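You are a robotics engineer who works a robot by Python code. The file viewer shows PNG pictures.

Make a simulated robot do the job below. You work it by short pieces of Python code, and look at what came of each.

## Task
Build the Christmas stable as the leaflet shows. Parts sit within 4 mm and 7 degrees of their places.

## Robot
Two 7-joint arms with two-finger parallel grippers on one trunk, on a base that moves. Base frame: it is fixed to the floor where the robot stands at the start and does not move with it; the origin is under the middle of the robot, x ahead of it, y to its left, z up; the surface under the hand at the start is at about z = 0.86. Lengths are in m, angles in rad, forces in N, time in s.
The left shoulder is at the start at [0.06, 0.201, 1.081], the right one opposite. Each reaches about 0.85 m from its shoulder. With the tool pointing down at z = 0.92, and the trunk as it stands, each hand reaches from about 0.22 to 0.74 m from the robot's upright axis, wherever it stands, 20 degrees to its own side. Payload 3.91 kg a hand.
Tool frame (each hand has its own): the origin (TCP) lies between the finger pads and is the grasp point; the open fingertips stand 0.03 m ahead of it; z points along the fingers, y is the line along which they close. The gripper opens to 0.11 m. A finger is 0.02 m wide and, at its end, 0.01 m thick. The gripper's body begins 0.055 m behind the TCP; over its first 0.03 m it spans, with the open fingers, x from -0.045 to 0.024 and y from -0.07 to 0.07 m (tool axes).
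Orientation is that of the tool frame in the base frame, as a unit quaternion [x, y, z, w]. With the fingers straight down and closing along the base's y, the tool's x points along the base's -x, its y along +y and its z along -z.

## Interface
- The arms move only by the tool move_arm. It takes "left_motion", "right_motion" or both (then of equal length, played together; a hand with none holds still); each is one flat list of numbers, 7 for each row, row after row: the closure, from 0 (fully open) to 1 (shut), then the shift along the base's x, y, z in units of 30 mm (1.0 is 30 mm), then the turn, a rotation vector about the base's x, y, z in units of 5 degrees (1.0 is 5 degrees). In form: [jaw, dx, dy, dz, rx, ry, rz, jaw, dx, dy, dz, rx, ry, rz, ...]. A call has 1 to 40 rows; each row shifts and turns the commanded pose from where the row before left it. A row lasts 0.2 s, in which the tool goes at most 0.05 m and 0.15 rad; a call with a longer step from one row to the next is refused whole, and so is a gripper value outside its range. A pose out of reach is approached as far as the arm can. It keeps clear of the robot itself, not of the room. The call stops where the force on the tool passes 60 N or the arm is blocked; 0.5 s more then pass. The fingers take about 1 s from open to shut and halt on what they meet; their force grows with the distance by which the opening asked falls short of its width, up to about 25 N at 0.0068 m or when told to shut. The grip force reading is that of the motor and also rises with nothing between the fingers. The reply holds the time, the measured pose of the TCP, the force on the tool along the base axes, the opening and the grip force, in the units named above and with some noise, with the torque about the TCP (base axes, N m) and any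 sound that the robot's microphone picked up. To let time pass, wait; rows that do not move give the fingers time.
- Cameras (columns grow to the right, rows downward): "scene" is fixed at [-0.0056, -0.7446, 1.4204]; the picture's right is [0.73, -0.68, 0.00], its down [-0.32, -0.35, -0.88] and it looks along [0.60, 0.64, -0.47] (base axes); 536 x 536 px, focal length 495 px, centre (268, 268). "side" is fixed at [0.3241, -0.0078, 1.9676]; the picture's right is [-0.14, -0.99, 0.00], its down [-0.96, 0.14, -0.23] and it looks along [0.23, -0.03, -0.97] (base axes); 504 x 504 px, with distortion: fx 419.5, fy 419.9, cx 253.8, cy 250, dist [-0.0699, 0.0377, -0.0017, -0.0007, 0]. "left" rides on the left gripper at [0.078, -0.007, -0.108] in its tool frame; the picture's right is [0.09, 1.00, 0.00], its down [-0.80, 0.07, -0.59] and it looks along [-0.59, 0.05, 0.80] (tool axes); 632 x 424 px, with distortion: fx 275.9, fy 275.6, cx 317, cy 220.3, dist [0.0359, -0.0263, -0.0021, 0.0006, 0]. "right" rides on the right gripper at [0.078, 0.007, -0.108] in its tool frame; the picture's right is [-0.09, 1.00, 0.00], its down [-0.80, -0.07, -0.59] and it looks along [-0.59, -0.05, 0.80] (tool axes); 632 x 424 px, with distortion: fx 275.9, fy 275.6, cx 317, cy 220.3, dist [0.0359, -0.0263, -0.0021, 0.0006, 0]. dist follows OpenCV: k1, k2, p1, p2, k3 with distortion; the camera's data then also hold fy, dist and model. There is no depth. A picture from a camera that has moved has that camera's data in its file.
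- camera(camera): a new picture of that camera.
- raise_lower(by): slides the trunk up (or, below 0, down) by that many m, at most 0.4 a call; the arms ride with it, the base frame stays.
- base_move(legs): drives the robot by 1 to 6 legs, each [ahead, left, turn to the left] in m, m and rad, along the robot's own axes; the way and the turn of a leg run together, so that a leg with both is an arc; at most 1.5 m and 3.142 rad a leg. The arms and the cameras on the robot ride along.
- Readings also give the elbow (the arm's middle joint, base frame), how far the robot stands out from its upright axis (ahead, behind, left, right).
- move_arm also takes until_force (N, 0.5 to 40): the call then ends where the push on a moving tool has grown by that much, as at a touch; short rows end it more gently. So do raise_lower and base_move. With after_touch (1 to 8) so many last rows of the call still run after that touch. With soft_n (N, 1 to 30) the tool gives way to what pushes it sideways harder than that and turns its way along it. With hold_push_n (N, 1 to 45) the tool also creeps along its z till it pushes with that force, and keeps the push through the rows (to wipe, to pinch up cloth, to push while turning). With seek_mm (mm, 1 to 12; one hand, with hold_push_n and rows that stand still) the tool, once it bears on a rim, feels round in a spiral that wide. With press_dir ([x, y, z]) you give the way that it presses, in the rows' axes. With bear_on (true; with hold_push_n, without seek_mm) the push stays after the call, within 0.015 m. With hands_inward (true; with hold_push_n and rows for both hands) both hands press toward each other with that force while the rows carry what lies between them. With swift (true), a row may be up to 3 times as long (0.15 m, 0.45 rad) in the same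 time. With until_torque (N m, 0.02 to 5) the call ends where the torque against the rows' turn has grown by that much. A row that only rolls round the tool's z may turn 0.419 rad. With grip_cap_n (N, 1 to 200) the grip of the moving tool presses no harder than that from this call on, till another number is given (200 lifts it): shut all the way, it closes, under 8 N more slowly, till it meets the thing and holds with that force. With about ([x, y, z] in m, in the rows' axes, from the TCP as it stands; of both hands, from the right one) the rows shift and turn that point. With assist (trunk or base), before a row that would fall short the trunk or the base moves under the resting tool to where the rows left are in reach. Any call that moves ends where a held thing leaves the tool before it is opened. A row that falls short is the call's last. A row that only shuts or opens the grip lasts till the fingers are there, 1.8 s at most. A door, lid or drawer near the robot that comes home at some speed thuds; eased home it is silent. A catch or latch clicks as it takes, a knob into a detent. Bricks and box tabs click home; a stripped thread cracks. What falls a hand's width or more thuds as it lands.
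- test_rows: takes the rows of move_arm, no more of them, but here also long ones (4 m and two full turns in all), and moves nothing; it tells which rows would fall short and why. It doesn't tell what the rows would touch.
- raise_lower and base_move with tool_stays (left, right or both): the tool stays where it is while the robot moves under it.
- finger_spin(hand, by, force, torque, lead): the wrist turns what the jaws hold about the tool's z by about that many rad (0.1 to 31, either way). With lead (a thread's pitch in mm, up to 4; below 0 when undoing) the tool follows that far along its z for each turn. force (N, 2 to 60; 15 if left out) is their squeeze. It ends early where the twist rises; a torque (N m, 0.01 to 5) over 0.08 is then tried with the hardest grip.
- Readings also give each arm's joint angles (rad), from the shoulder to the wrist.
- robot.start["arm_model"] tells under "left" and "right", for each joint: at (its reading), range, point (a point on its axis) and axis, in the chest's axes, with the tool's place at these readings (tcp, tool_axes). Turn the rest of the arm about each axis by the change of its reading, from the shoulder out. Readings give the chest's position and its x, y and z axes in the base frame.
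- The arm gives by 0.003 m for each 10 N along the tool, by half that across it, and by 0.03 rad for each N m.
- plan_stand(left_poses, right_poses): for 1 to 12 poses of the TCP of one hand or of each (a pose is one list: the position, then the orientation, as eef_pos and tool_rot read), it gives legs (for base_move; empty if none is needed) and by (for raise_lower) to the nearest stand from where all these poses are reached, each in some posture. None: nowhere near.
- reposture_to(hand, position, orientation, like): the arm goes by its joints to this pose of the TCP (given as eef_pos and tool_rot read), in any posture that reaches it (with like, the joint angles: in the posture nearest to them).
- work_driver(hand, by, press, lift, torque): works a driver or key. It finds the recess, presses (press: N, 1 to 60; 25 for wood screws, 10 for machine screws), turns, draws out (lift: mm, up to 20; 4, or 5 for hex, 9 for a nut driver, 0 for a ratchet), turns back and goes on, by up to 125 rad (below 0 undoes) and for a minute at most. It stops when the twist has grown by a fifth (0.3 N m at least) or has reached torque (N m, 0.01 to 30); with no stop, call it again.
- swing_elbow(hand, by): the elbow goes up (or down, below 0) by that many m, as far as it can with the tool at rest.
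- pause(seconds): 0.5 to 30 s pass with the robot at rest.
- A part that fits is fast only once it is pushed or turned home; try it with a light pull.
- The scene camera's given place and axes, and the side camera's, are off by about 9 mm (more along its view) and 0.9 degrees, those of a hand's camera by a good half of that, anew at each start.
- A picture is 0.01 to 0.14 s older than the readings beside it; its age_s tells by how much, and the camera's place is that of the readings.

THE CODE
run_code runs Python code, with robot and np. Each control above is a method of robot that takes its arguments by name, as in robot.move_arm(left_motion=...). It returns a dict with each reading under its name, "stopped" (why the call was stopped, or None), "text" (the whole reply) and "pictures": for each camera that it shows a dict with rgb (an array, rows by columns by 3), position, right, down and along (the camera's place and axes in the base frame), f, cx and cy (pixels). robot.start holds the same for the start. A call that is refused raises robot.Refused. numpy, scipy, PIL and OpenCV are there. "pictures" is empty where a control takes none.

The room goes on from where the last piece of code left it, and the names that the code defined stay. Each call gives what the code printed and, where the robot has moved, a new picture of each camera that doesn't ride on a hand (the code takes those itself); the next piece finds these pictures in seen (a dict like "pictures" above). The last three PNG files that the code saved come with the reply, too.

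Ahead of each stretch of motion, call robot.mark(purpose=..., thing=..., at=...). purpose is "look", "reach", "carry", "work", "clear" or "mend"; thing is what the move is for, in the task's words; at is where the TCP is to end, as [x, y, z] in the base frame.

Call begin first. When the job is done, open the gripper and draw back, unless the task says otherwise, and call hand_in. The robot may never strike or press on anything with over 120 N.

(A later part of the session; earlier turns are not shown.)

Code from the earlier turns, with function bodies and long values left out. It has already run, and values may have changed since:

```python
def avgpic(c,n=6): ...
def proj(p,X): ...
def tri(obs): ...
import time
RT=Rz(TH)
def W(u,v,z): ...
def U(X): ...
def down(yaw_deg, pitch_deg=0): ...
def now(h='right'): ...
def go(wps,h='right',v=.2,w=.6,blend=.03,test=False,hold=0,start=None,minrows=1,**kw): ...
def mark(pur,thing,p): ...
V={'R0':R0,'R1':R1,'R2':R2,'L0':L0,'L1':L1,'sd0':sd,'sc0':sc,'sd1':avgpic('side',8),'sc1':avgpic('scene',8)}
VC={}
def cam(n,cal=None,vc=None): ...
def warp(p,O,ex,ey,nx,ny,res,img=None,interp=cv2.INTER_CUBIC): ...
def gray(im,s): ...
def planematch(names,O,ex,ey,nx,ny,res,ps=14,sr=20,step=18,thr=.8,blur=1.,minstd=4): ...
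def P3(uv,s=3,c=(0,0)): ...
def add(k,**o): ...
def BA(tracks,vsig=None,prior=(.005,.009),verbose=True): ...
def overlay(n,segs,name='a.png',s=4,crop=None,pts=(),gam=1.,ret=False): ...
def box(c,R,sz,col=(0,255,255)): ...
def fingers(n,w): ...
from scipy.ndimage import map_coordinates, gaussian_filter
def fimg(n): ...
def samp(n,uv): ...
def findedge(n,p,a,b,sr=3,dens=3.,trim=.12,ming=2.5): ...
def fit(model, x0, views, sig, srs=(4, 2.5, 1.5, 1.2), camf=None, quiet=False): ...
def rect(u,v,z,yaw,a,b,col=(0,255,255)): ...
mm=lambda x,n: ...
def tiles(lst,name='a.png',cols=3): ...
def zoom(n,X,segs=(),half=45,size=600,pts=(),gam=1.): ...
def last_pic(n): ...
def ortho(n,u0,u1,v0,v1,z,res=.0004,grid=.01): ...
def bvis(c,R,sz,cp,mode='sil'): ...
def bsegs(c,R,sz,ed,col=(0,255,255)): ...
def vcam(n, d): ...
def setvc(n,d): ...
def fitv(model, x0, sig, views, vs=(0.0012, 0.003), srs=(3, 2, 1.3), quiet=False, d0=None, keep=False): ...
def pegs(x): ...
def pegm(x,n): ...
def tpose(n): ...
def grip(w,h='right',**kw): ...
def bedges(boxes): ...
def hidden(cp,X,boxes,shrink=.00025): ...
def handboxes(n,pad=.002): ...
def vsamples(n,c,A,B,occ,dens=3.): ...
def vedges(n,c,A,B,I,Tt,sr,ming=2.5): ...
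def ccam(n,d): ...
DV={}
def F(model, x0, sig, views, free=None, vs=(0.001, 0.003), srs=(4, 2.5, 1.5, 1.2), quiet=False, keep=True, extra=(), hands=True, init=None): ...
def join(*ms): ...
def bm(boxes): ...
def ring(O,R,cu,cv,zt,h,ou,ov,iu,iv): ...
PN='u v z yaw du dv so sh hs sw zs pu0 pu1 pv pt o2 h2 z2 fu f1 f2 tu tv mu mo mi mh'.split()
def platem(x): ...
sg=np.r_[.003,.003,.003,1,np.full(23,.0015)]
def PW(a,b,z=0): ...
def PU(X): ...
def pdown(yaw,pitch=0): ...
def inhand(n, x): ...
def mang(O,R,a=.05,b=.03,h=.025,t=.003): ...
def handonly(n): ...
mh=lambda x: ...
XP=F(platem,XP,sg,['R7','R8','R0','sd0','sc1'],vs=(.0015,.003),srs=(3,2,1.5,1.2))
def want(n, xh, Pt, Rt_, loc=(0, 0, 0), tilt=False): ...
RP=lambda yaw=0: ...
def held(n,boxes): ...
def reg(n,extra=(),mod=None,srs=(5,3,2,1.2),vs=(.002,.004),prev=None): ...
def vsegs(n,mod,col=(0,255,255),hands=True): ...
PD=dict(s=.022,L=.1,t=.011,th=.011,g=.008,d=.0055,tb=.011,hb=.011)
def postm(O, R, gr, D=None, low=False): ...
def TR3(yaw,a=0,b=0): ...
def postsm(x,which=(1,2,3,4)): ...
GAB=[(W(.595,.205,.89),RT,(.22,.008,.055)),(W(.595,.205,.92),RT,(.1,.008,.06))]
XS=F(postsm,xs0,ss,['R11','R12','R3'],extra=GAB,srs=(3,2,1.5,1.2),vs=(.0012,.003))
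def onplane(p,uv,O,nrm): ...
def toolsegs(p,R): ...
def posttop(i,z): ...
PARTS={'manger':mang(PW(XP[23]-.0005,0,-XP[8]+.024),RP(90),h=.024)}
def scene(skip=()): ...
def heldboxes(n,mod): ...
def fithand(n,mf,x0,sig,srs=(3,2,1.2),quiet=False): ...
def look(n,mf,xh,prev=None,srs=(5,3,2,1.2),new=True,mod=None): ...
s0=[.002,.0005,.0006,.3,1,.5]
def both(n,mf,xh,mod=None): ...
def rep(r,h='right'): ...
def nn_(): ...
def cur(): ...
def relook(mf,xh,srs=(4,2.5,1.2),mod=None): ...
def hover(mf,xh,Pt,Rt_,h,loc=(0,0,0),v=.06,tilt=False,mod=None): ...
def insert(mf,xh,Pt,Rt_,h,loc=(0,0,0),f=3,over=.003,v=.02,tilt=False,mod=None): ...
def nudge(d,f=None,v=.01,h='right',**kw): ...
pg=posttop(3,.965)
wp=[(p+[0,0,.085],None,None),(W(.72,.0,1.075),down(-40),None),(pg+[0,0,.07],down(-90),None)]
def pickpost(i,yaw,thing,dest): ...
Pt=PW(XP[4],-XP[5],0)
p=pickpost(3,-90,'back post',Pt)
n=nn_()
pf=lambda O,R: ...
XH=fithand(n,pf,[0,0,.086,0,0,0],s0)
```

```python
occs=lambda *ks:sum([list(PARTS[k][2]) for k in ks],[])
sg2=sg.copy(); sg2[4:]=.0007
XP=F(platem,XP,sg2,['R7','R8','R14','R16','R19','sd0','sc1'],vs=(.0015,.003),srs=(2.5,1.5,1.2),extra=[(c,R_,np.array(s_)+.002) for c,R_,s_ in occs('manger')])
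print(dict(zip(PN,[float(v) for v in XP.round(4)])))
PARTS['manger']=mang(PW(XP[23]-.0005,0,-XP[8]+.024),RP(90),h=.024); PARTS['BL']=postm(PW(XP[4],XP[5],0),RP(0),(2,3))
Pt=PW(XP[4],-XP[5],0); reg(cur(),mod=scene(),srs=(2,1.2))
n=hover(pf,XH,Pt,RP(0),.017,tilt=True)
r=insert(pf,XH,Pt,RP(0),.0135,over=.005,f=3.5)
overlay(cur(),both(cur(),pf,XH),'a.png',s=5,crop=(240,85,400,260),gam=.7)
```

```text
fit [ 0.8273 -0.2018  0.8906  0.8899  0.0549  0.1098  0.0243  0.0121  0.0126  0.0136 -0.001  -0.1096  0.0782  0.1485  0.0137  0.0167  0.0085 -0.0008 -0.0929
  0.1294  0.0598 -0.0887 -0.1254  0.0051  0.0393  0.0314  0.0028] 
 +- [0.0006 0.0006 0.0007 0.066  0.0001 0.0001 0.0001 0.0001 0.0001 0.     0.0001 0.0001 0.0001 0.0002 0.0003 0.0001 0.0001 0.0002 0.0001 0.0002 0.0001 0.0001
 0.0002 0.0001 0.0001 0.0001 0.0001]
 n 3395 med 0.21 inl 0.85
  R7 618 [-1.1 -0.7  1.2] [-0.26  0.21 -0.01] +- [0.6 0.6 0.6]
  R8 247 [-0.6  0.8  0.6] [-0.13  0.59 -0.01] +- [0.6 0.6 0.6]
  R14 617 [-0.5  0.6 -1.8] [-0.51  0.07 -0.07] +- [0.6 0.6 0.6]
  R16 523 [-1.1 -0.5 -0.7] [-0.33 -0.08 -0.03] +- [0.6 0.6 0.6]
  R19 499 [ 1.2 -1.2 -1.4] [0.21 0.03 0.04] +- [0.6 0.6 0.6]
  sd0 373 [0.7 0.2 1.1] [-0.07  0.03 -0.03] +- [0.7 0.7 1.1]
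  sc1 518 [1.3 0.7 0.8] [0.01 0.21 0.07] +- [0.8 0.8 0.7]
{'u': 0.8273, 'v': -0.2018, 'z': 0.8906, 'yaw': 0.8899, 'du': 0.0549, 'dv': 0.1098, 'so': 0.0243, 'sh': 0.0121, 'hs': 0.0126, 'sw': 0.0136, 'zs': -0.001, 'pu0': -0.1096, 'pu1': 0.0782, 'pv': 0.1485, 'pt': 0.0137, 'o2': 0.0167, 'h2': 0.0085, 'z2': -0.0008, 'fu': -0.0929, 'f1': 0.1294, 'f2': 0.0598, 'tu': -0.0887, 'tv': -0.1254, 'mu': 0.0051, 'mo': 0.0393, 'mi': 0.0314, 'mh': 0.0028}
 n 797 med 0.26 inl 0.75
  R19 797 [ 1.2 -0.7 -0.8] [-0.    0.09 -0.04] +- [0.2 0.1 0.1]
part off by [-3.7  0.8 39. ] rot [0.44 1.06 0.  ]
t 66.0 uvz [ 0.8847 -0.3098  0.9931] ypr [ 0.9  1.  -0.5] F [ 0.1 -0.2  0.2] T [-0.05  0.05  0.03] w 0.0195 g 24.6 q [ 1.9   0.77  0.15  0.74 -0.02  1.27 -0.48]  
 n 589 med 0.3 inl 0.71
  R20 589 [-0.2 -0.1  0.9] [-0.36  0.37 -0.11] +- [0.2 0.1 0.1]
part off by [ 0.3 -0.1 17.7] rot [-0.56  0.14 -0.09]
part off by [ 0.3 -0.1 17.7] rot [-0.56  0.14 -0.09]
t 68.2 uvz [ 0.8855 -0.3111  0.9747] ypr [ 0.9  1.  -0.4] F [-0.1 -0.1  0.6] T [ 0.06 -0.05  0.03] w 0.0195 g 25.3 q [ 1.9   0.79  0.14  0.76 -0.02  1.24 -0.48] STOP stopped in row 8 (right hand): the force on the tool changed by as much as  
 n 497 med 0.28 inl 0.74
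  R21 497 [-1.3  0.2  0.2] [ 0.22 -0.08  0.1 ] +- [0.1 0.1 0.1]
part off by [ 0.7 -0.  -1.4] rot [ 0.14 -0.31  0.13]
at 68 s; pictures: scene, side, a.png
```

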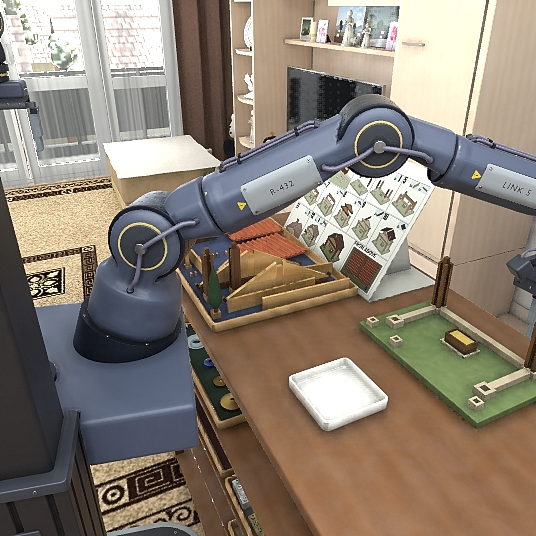

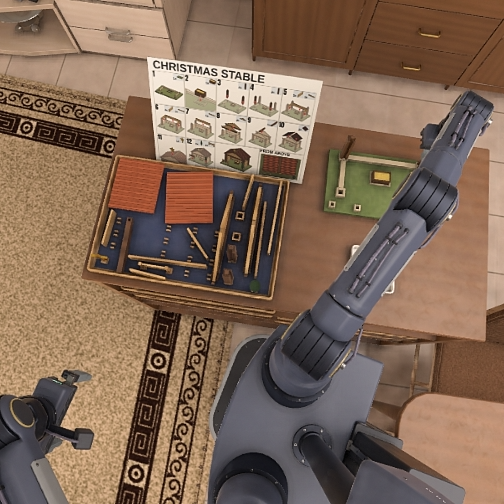

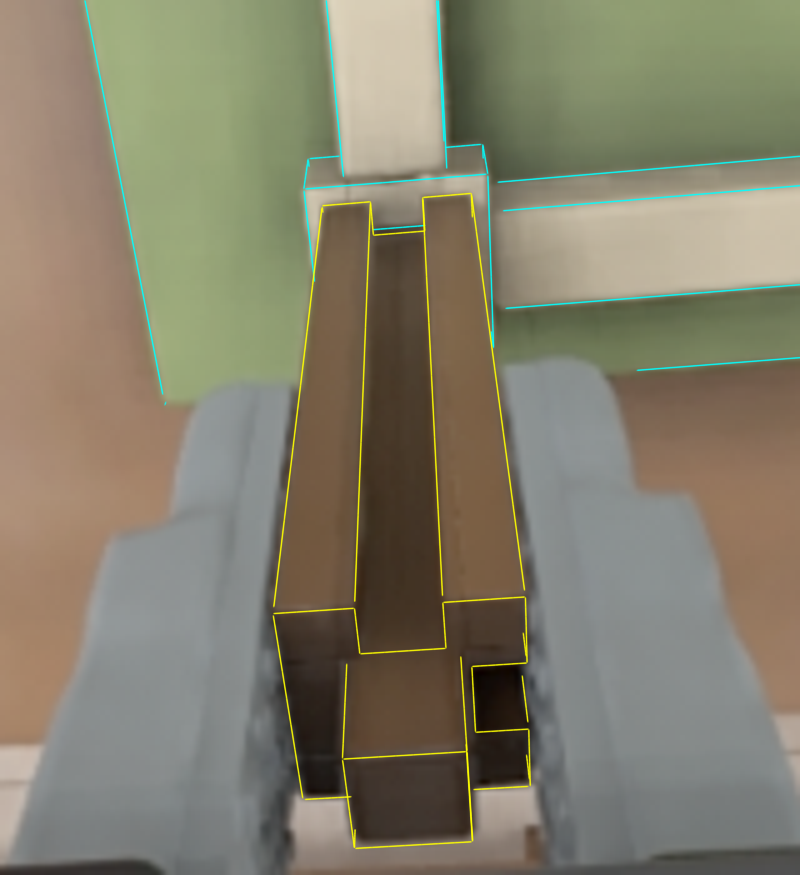

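```python
PD.update(L=.0948)
PARTS['BL']=postm(PW(XP[4],XP[5],0),RP(0),(2,3)); PARTS['BR']=postm(PW(XP[4],-XP[5],0),RP(0),(1,2))
mark('clear','back post',now()[0]+[0,0,.08])
r=grip(.038)
p,R=now(); pg=posttop(2,.965)
wp=[(p+[0,0,.075],R,None),(W(.70,-.06,1.065),down(45),None),(W(.56,.15,1.06),down(88),None),(pg+[0,0,.07],down(90),None)]
mark('reach','front post',pg)
r=go(wp,v=.25,blend=.035,hold=2)
n=nn_(); last_pic(n); reg(n,mod=postsm(XS,(1,2)),extra=GAB)
overlay(n,vsegs(n,postsm(XS,(1,2))),'a.png',s=3,gam=.6)
```

```text
t 69.0 uvz [ 0.8852 -0.3115  0.9747] ypr [ 0.9  1.  -0.4] F [0.8 0.2 0.4] T [ 0.01 -0.03 -0.01] w 0.0376 g 0.0 q [ 1.9   0.79  0.14  0.76 -0.02  1.24 -0.48]  
t 73.6 uvz [0.5467 0.1722 1.0364] ypr [89.9  0.3  0.1] F [0.6 0.5 0.2] T [0.   0.02 0.  ] w 0.0376 g 0.1 q [ 1.3   0.06  0.92  2.15 -0.49  0.87 -0.3 ]  
 n 416 med 0.25 inl 0.77
  R22 416 [-0.6 -1.6  0.1] [0.21 0.14 0.44] +- [0.1 0.1 0.1]
at 74 s; pictures: scene, side, a.png
```

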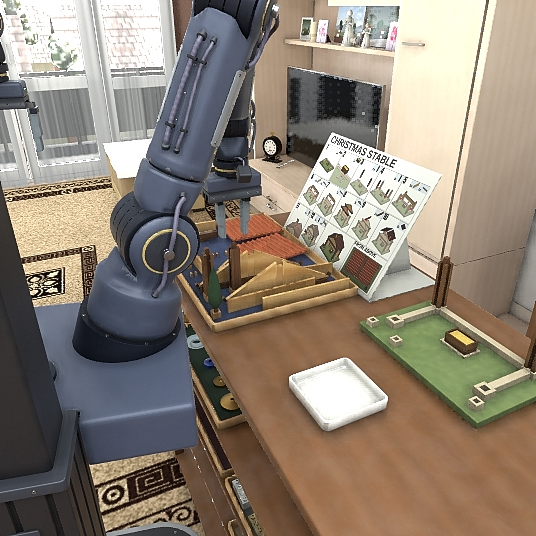

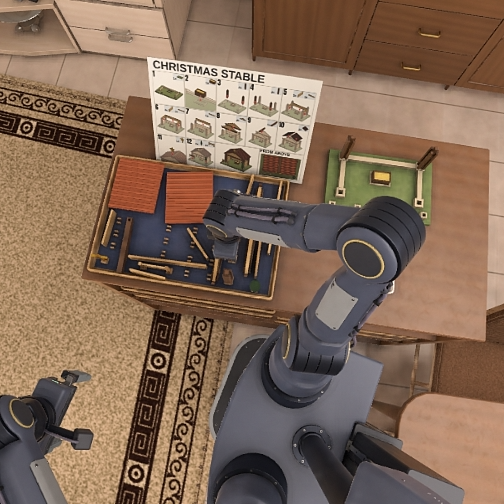

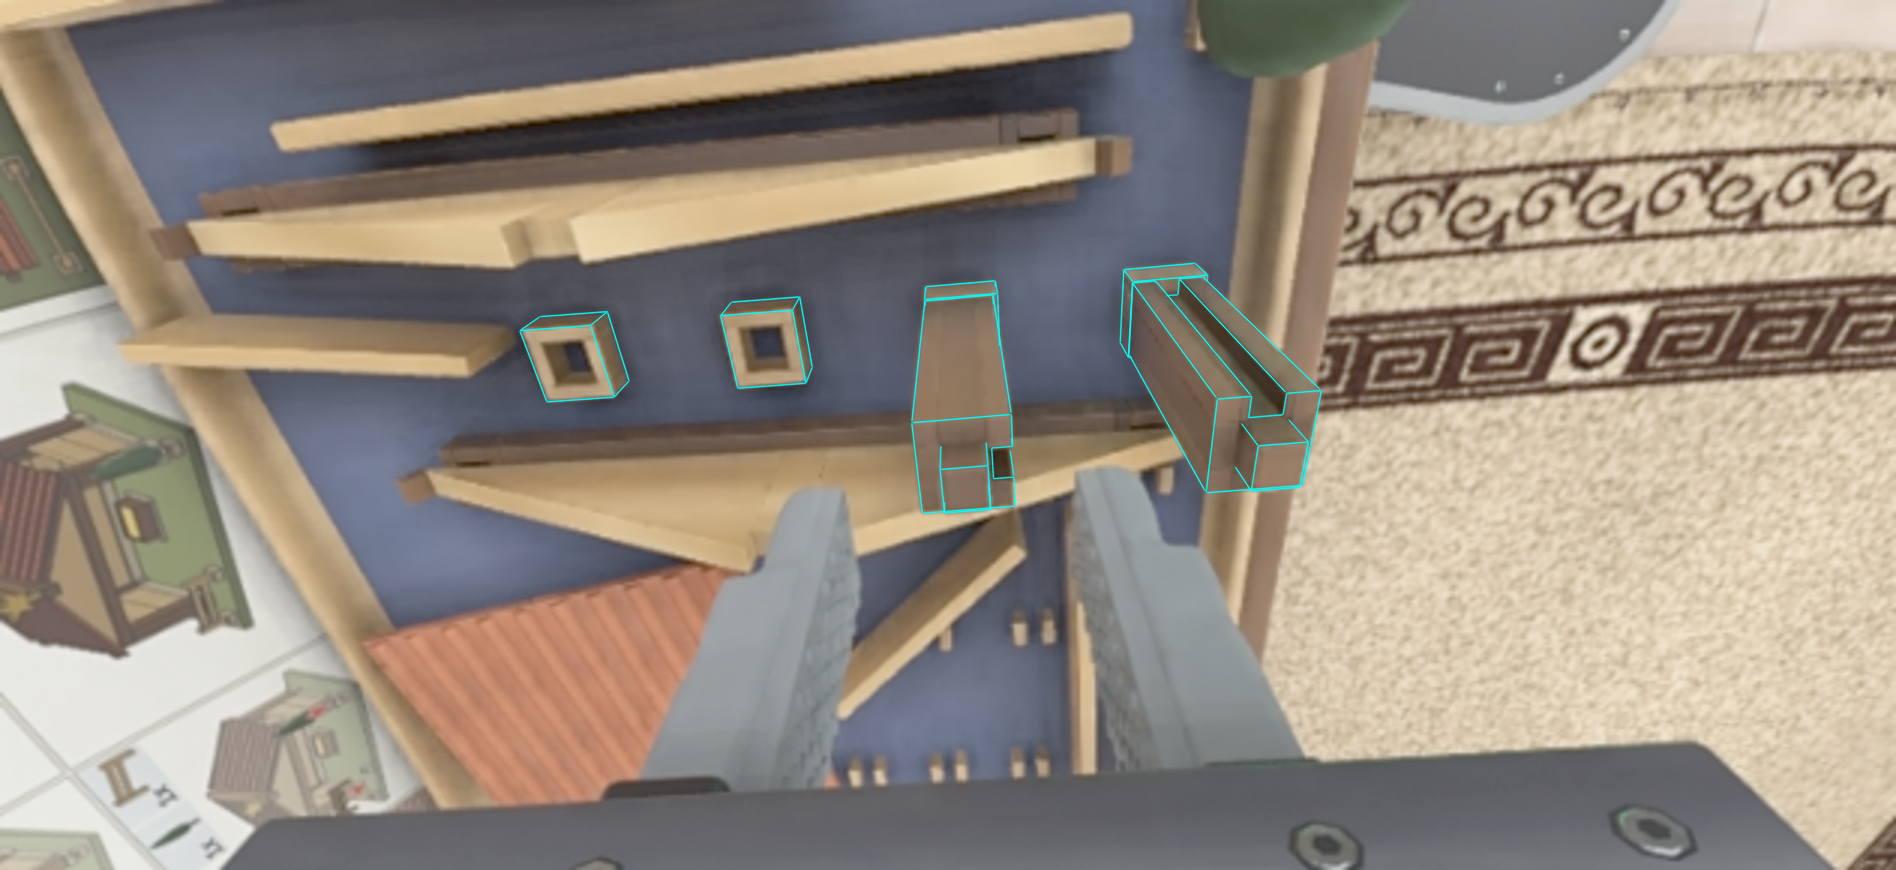

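```python
Pt=PW(-XP[4],-XP[5],0)
p=pickpost(2,90,'front post',Pt)
r=go([(p+[0,0,.045],None,None),(p+[0,0,.105],down(80),None),(W(.67,-.07,1.07),down(0),None),(Pt+[0,0,.122],pdown(-90),None)],v=.2,w=.7,blend=.025,hold=2)
n=nn_(); last_pic(n); pf=lambda O,R:postm(O,R,(1,))
XH=fithand(n,pf,[0,0,.0855,0,0,0],s0)
look(n,pf,XH,new=False); _=want(n,XH,Pt,RP(-90))
overlay(n,both(n,pf,XH),'a.png',s=3,gam=.7)
```

```text
t 75.4 uvz [0.5436 0.1733 0.9639] ypr [89.4 -0.5 -0.1] F [-0.5  0.3  0.6] T [-0.    0.01 -0.01] w 0.0376 g 0.1 q [ 1.19  0.33  0.82  2.21 -0.89  0.76  0.06]  
t 76.7 uvz [0.5456 0.1732 0.9647] ypr [89.4 -0.7 -0.5] F [ 1.9 -2.   0.2] T [-0.1  -0.18  0.02] w 0.0196 g 24.9 q [ 1.18  0.33  0.82  2.21 -0.89  0.77  0.07]  
t 82.6 uvz [ 0.7723 -0.3145  1.0115] ypr [-89.    0.6   0.4] F [-0.1  0.1 -1.2] T [0.04 0.01 0.01] w 0.0196 g 24.7 q [ 1.96  0.45 -0.02  1.31  0.16  1.04  0.88]  
fit [0.0001 0.0001 0.0849 0.0764 0.3114 0.4067] 
 +- [0.0002 0.0001 0.0004 0.062  0.1225 0.3212]
 n 91 med 0.22 inl 0.74
 n 424 med 0.39 inl 0.6
  R23 424 [-2.9  0.9  4.8] [-0.5  -0.27  0.74] +- [0.2 0.1 0.1]
part off by [-3.7 -2.7 40.9] rot [-0.76 -0.61  0.46]
at 83 s; pictures: scene, side, a.png
```

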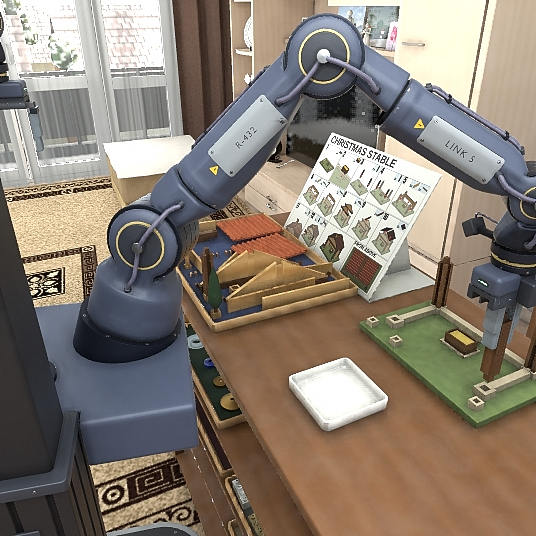

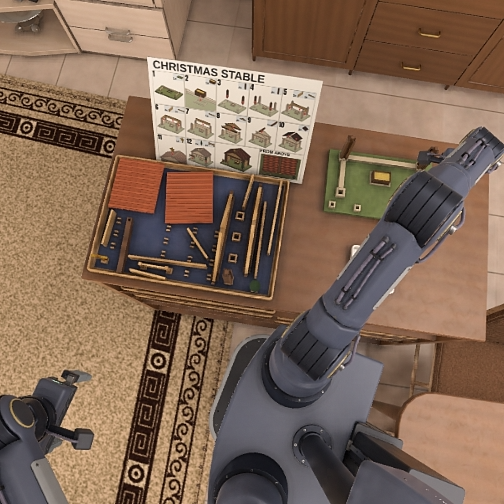

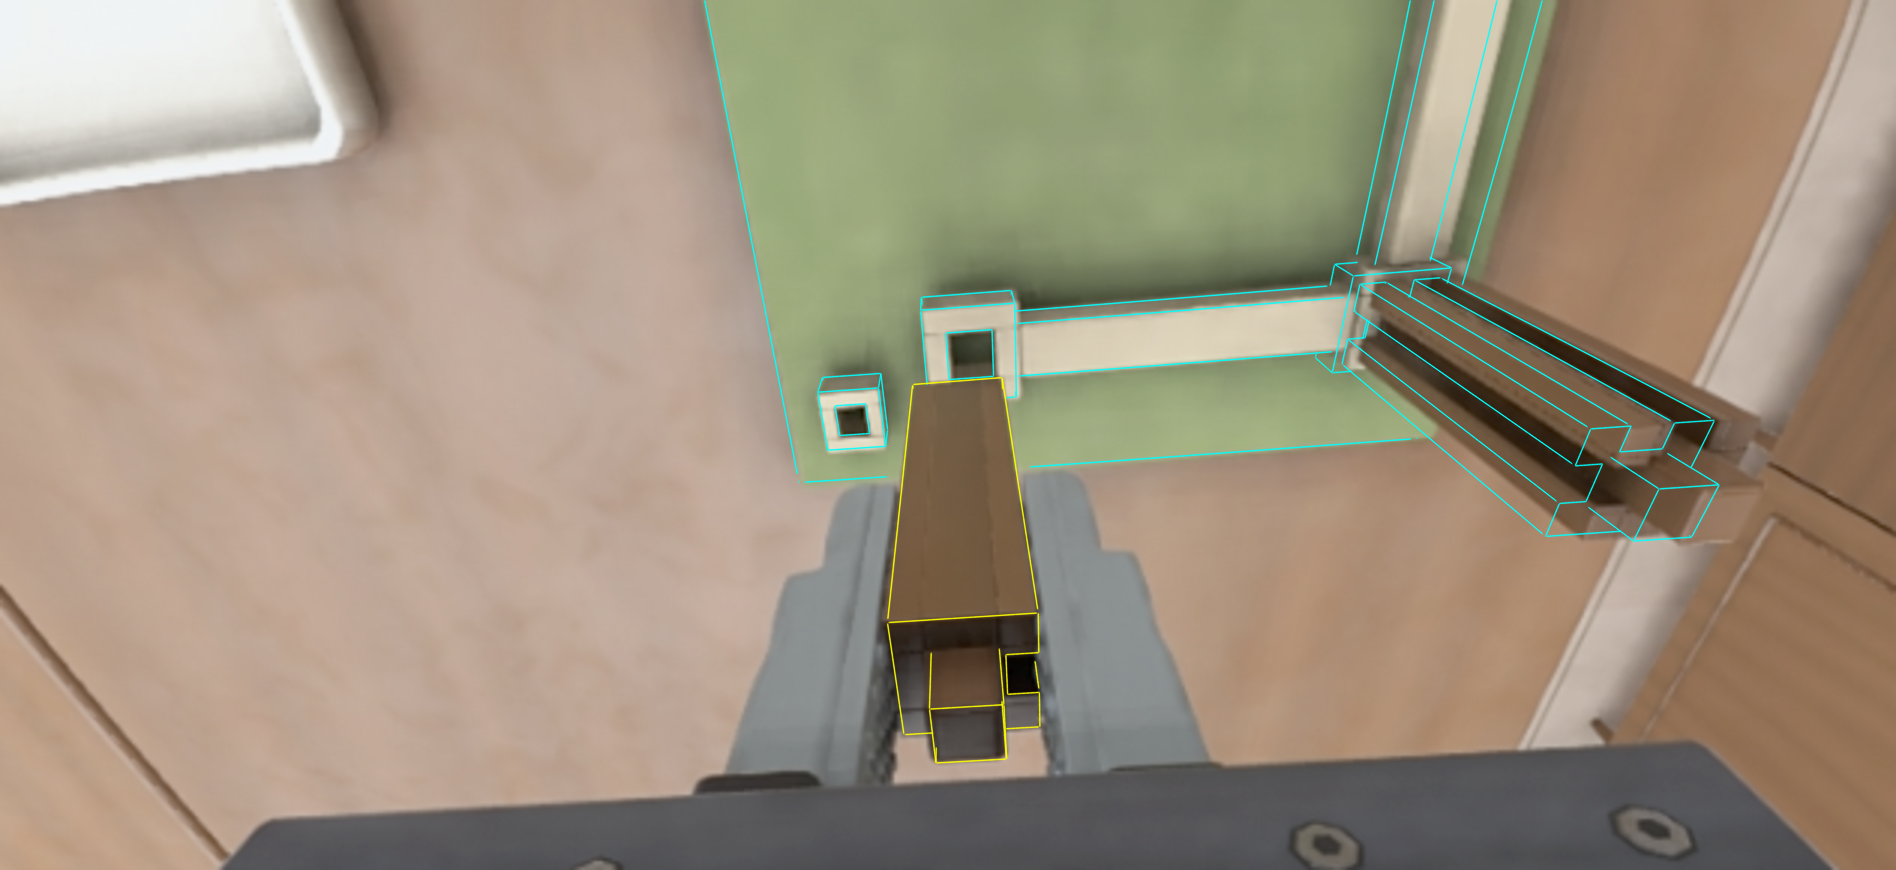

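```python
def coarse(n,mod,extra=(),rng=.005,stp=.001,top=4):
    A,B,occ=mod; c=ccam(n,np.zeros(6)); VC.pop(n,None); I,Tt=vsamples(n,c,A,B,list(occ)+list(extra)+handboxes(n),dens=6.)
    X=A[I]+Tt[:,None]*(B-A)[I]; q=proj(c,X); d=proj(c,X+1e-3*(B-A)[I])-q; d/=np.linalg.norm(d,axis=1)[:,None]; nn=np.c_[-d[:,1],d[:,0]]
    Jn=np.stack([((proj(c,X-1e-4*RT[:,k])-q)*nn).sum(1)/1e-4 for k in range(3)],1)
    off=np.arange(-25,25.01,.25); pr=np.mean([samp(n,q[:,None]+off[None,:,None]*nn[:,None]+k*d[:,None]) for k in(-1,0,1)],0)
    g=np.minimum(np.linalg.norm(pr[:,4:]-pr[:,:-4],axis=2),12); g=gaussian_filter(g,(0,2.5)); o0=off[2]
    ax=np.arange(-rng,rng+1e-9,stp*.7); G=np.array(np.meshgrid(ax,ax,ax)).reshape(3,-1).T
    idx=np.clip(np.round((G@Jn.T-o0)/.25).astype(int),0,g.shape[1]-1); sc_=g[np.arange(len(I))[None],idx].mean(1); out=[]
    for i in np.argsort(-sc_):
        if all(np.linalg.norm(G[i]-o)>.002 for o in out): out.append(G[i])
        if len(out)>=top: break
    return out
def score(n,mod,extra=()):
    A,B,occ=mod;c=cam(n); I,Tt=vsamples(n,c,A,B,list(occ)+list(extra)+handboxes(n)); I2,T2,q,nn,wt=vedges(n,c,A,B,I,Tt,1.5)
    e=((proj(c,A[I2]+T2[:,None]*(B-A)[I2])-q)*nn).sum(1); return float((wt*np.exp(-.5*(e/.45)**2)).sum()/len(I))
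def reg(n,extra=(),mod=None,srs=None,vs=(.002,.003),prev=None):
    mod=mod or scene(); res=[]
    for t in coarse(n,mod,extra):
        F(lambda x:mod,[],[],[n],vs=vs,srs=(3,2,1.5,1.2),extra=extra,quiet=True,init={n:np.r_[t,0,0,0]}); res.append((score(n,mod,extra),DV[n].copy(),VC[n].copy()))
    res.sort(key=lambda a:-a[0]); s_,DV[n],VC[n]=res[0]
    print(' reg',n,'score',[round(a[0],2) for a in res],(DV[n][:3]*1e3).round(1),np.degrees(DV[n][3:]).round(2))
t0=time.time(); reg(n); print(time.time()-t0); _=want(n,XH,Pt,RP(-90))
overlay(n,both(n,pf,XH),'a.png',s=4,crop=(220,0,632,260),gam=.7)
```

```text
reg R23 score [0.66, 0.66, 0.66, 0.66] [-4.1 -1.2 -2.2] [-0.37 -0.56  0.33]
2.0521132946014404
part off by [-4.5 -4.6 33.8] rot [-0.63 -0.9   0.05]
at 83 s; pictures: a.png
```

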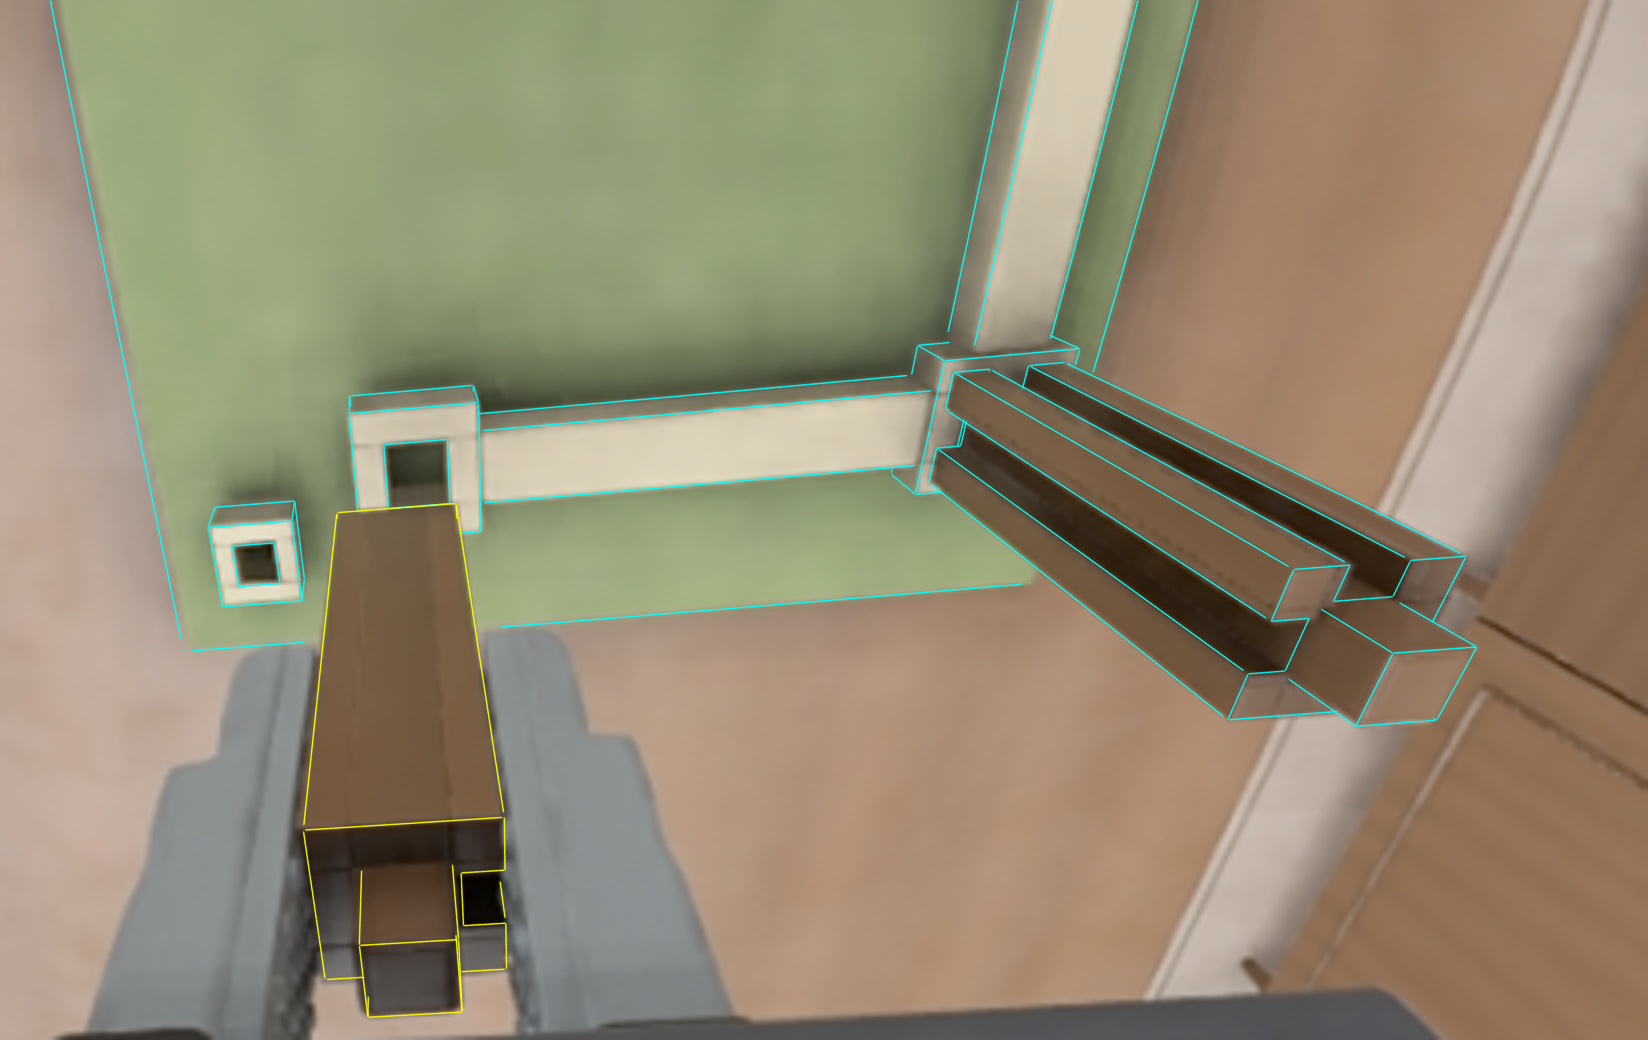

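```python
n=hover(pf,XH,Pt,RP(-90),.017,tilt=True)
r=insert(pf,XH,Pt,RP(-90),.0135,over=.005,f=3.5)
overlay(cur(),both(cur(),pf,XH),'a.png',s=3,crop=(220,0,632,260),gam=.7)
```

```text
part off by [-4.5 -4.6 33.8] rot [-0.63 -0.9   0.05]
t 84.1 uvz [ 0.7778 -0.3107  0.995 ] ypr [-89.   -0.4  -0.4] F [-0.1 -0.   0. ] T [0.   0.02 0.  ] w 0.0196 g 25.3 q [ 1.94  0.49 -0.02  1.29  0.16  1.04  0.89]  
 reg R24 score [0.62, 0.62, 0.61, 0.61] [-4.3 -1.4 -1.1] [-0.5  -0.62  0.32]
part off by [-0.3  0.1 18.3] rot [ 0.15 -0.13  0.08]
part off by [-0.3  0.1 18.3] rot [ 0.15 -0.13  0.08]
t 85.6 uvz [ 0.7774 -0.3097  0.9886] ypr [-88.9  -0.4  -0.3] F [ 1.  -1.4  0.9] T [-0.03 -0.01  0.02] w 0.0196 g 24.9 q [ 1.94  0.5  -0.02  1.3   0.16  1.03  0.89] STOP stopped in row 5 (right hand): the force on the tool changed by as much as  
 reg R25 score [0.61, 0.61, 0.6, 0.6] [-3.9 -2.  -1.6] [-0.64 -0.64  0.31]
part off by [-0.1  0.3 11.5] rot [ 0.06 -0.25  0.11]
at 86 s; pictures: scene, side, a.png
```

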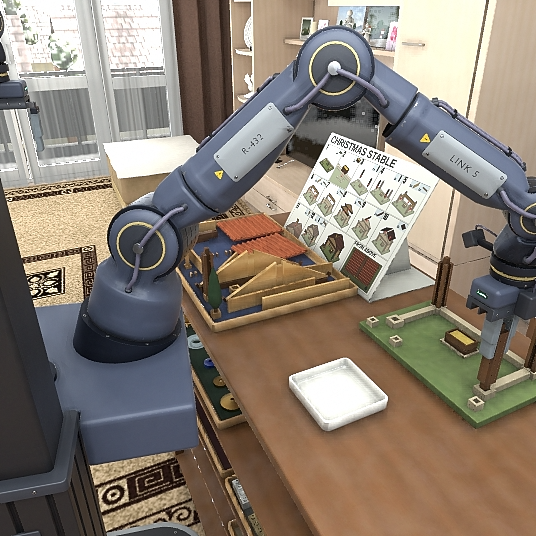

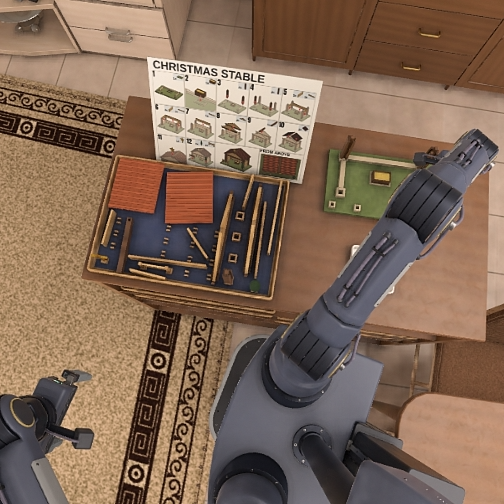

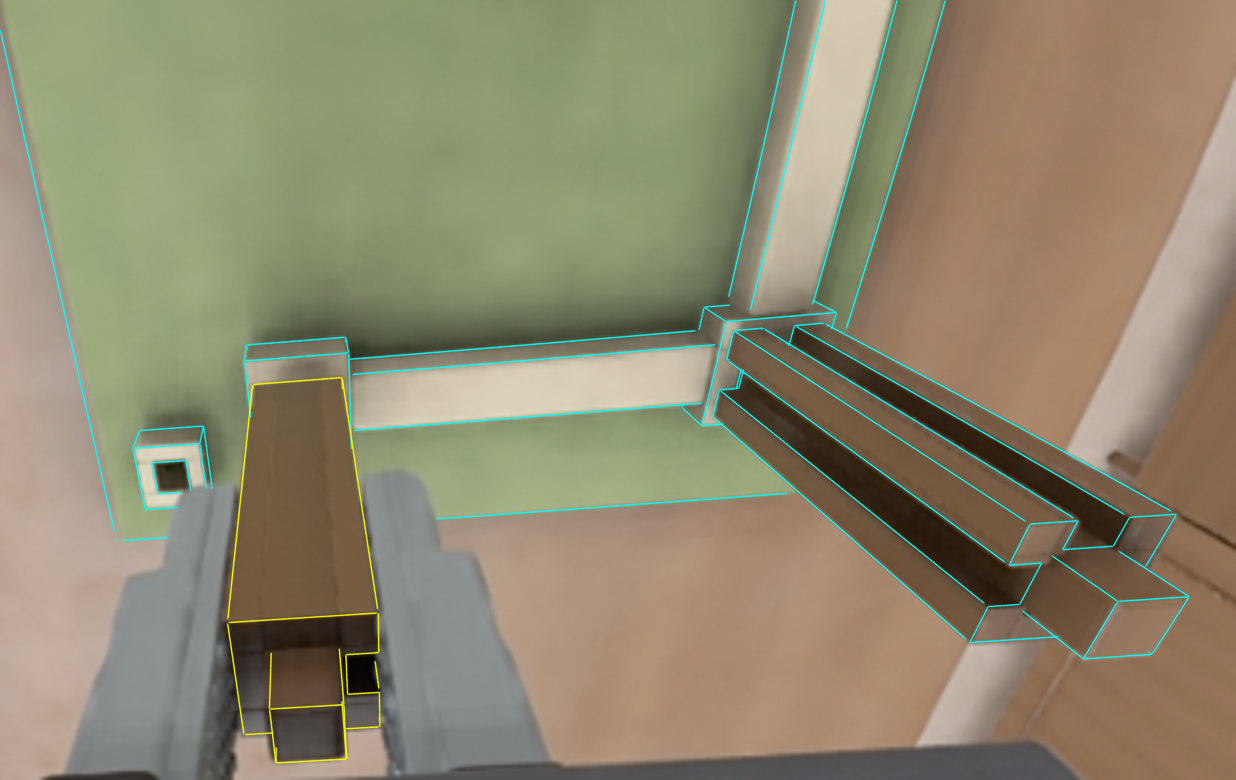

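```python
n=cur(); XH2=fithand(n,pf,XH,s0); _=want(n,XH2,Pt,RP(-90))
V['sc4']=avgpic('scene'); DV['sc4']=DV['sc1'].copy(); O,Rp=inhand(n,XH2)
hb=handboxes(n)
F(lambda x:scene(),[],[],['sc4'],srs=(1.5,1.2),extra=hb+[(O+[0,0,.2],np.eye(3),(.16,.16,.14))])
tiles([overlay(n,both(n,pf,XH2),s=14,crop=(290,105,350,150),gam=.7,ret=True),zoom('sc4',O,vsegs('sc4',join(platem(XP),postm(O,Rp,(1,),low=True))),(22,17),840,gam=.7),overlay(n,[],s=14,crop=(290,105,350,150),gam=.7,ret=True),zoom('sc4',O,[],(22,17),840,gam=.7)],'a.png',2)
```

```text
fit [0.0002 0.     0.0845 0.0967 0.2155 0.6165] 
 +- [0.0001 0.0001 0.0004 0.0639 0.1077 0.3133]
 n 95 med 0.28 inl 0.72
part off by [-0.1  0.5 11.9] rot [-0.04 -0.23 -0.1 ]
 n 426 med 0.33 inl 0.71
  sc4 426 [0.7 0.4 1.1] [-0.03  0.25  0.11] +- [0.4 0.4 0.4]
at 86 s; pictures: a.png
```

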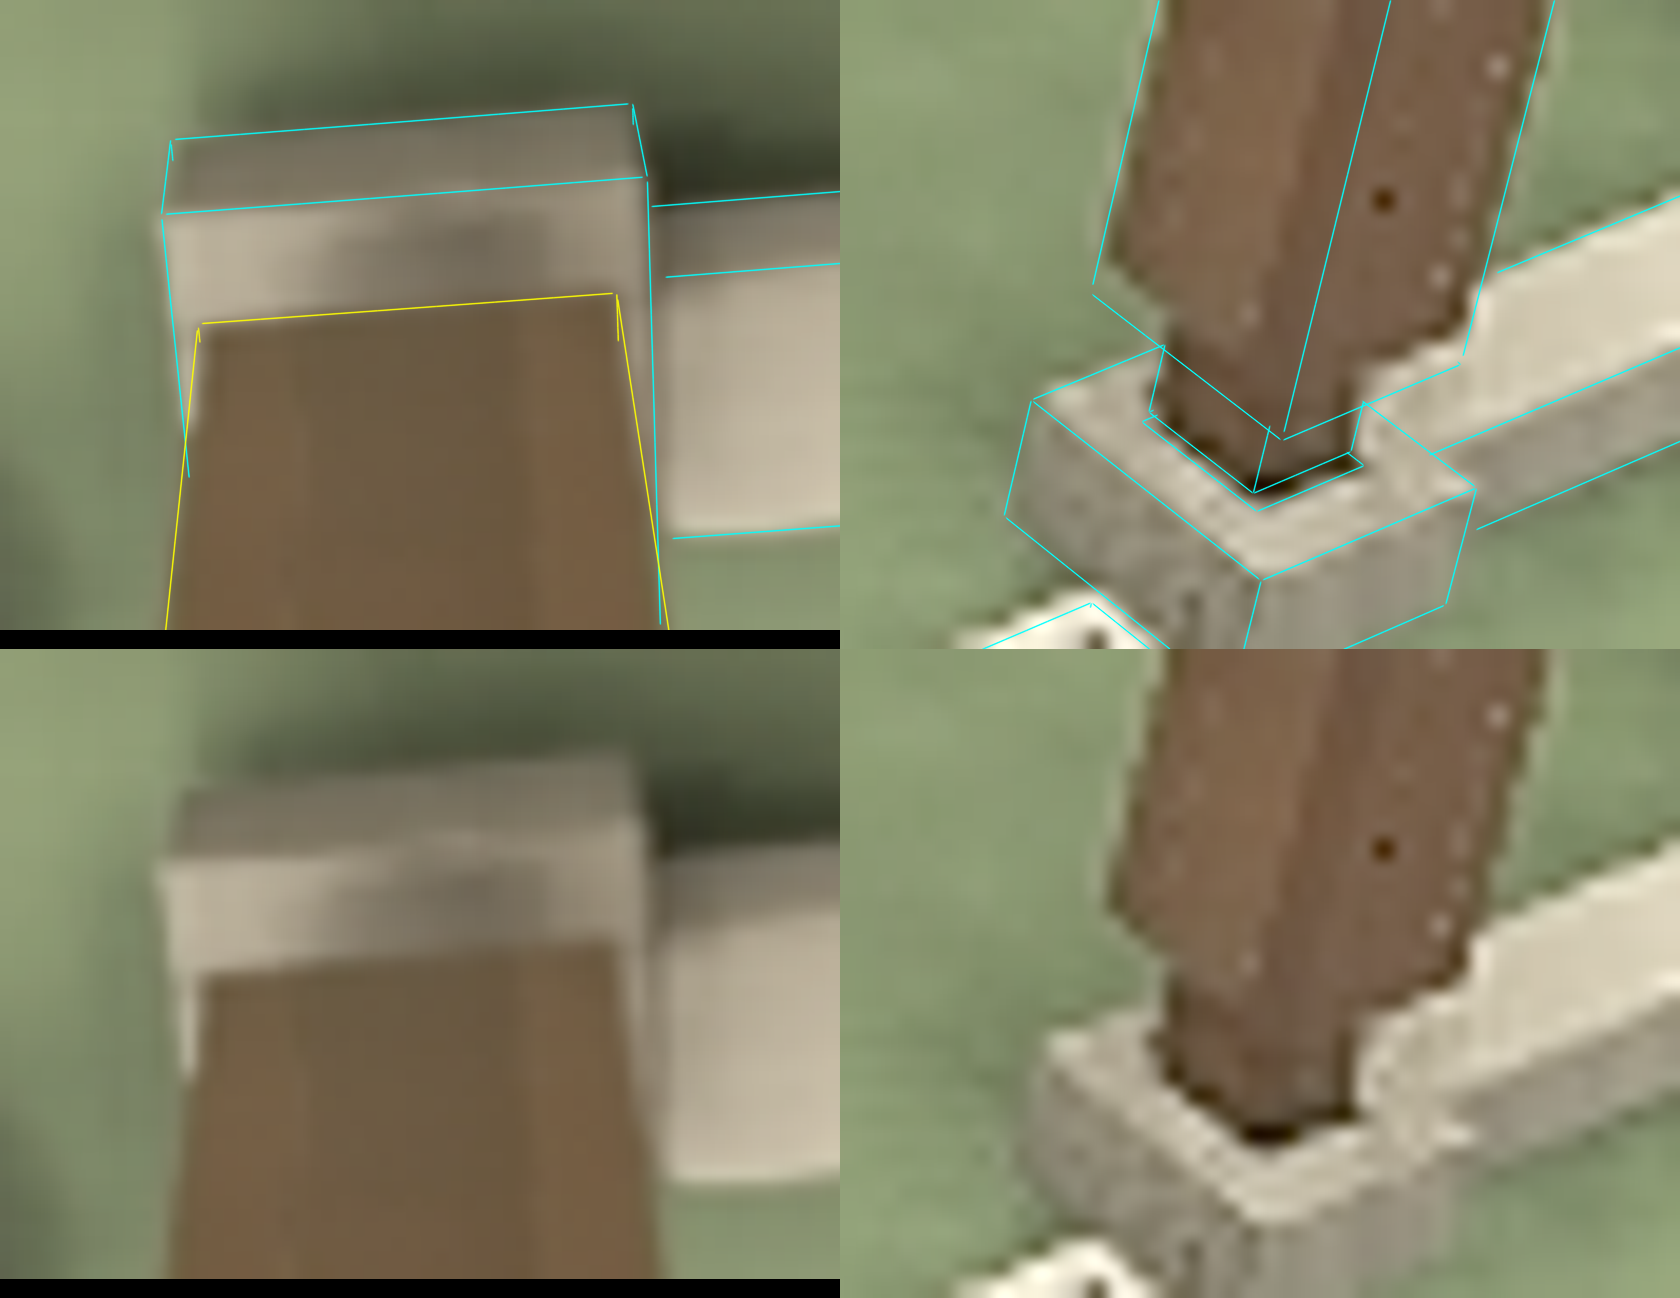

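```python
p,R=now(); d=W(0,-.0011,0)
r=go([(p+d+[0,0,.0007],R,None),(p+d+[0,0,-.017],R,None)],v=.012,blend=.0003,start=(p,R),until_force=3.5)
n=relook(pf,XH2); _=want(n,XH2,Pt,RP(-90))
```

```text
t 88.3 uvz [ 0.7784 -0.3112  0.9754] ypr [-88.9  -0.2  -0.4] F [ 0.9 -1.8 -0.1] T [-0.14 -0.03  0.03] w 0.0196 g 24.9 q [ 1.93  0.53 -0.02  1.3   0.17  1.    0.88] STOP stopped in row 11 (right hand): the force on the tool changed by as much as 
 reg R26 score [0.62, 0.62, 0.62, 0.62] [-4.2 -1.7 -1.1] [-0.24 -0.23  0.17]
part off by [-0.2 -0.4 -0.7] rot [ 0.13  0.24 -0.25]
at 88 s; pictures: scene, side
```

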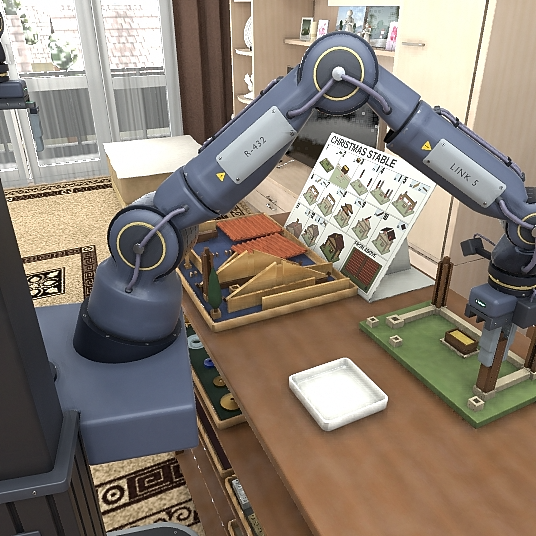

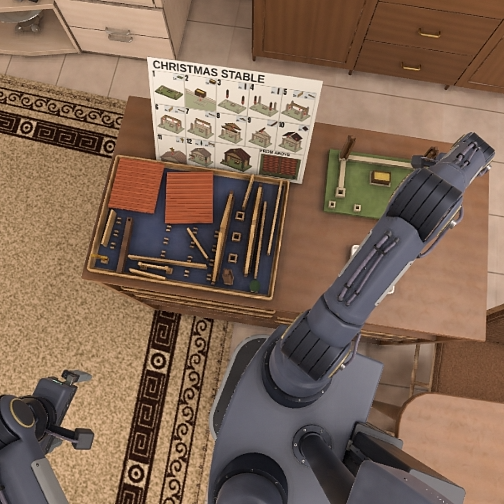

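```python
PARTS['FR']=postm(PW(-XP[4],-XP[5],0),RP(0),(0,))
mark('clear','front post',now()[0]+[0,0,.08])
r=grip(.036)
p,R=now(); pg=posttop(1,.965)
wp=[(p+[0,0,.085],R,None),(W(.60,.02,1.07),down(-25),None),(W(.495,.155,1.065),down(-2),None),(pg+[0,0,.07],down(0),None)]
go(wp,v=.25,blend=.035,test=True)
mark('reach','front post',pg)
r=go(wp,v=.25,blend=.035,hold=2)
n=nn_(); last_pic(n); reg(n,mod=postsm(XS,(1,)))
overlay(n,vsegs(n,postsm(XS,(1,))),'a.png',s=3,gam=.6)
```

```text
t 88.8 uvz [ 0.7785 -0.3098  0.9739] ypr [-88.9  -0.   -0.5] F [-0.2 -0.3  0.4] T [ 0.02  0.02 -0.01] w 0.0357 g 0.0 q [ 1.93  0.52 -0.03  1.3   0.16  1.    0.89]  
18 every row is in reach
t 93.2 uvz [0.4834 0.1718 1.037 ] ypr [-0.5 -0.3 -0.2] F [-0.1 -0.   1.2] T [-0.03 -0.04 -0.04] w 0.0357 g 0.1 q [ 1.62  0.02  1.43  2.27 -0.48  0.86  1.48]  
 reg R27 score [0.62, 0.62, 0.62, 0.62] [-0.1 -2.2 -0.5] [ 0.05 -0.02  0.37]
at 93 s; pictures: scene, side, a.png
```

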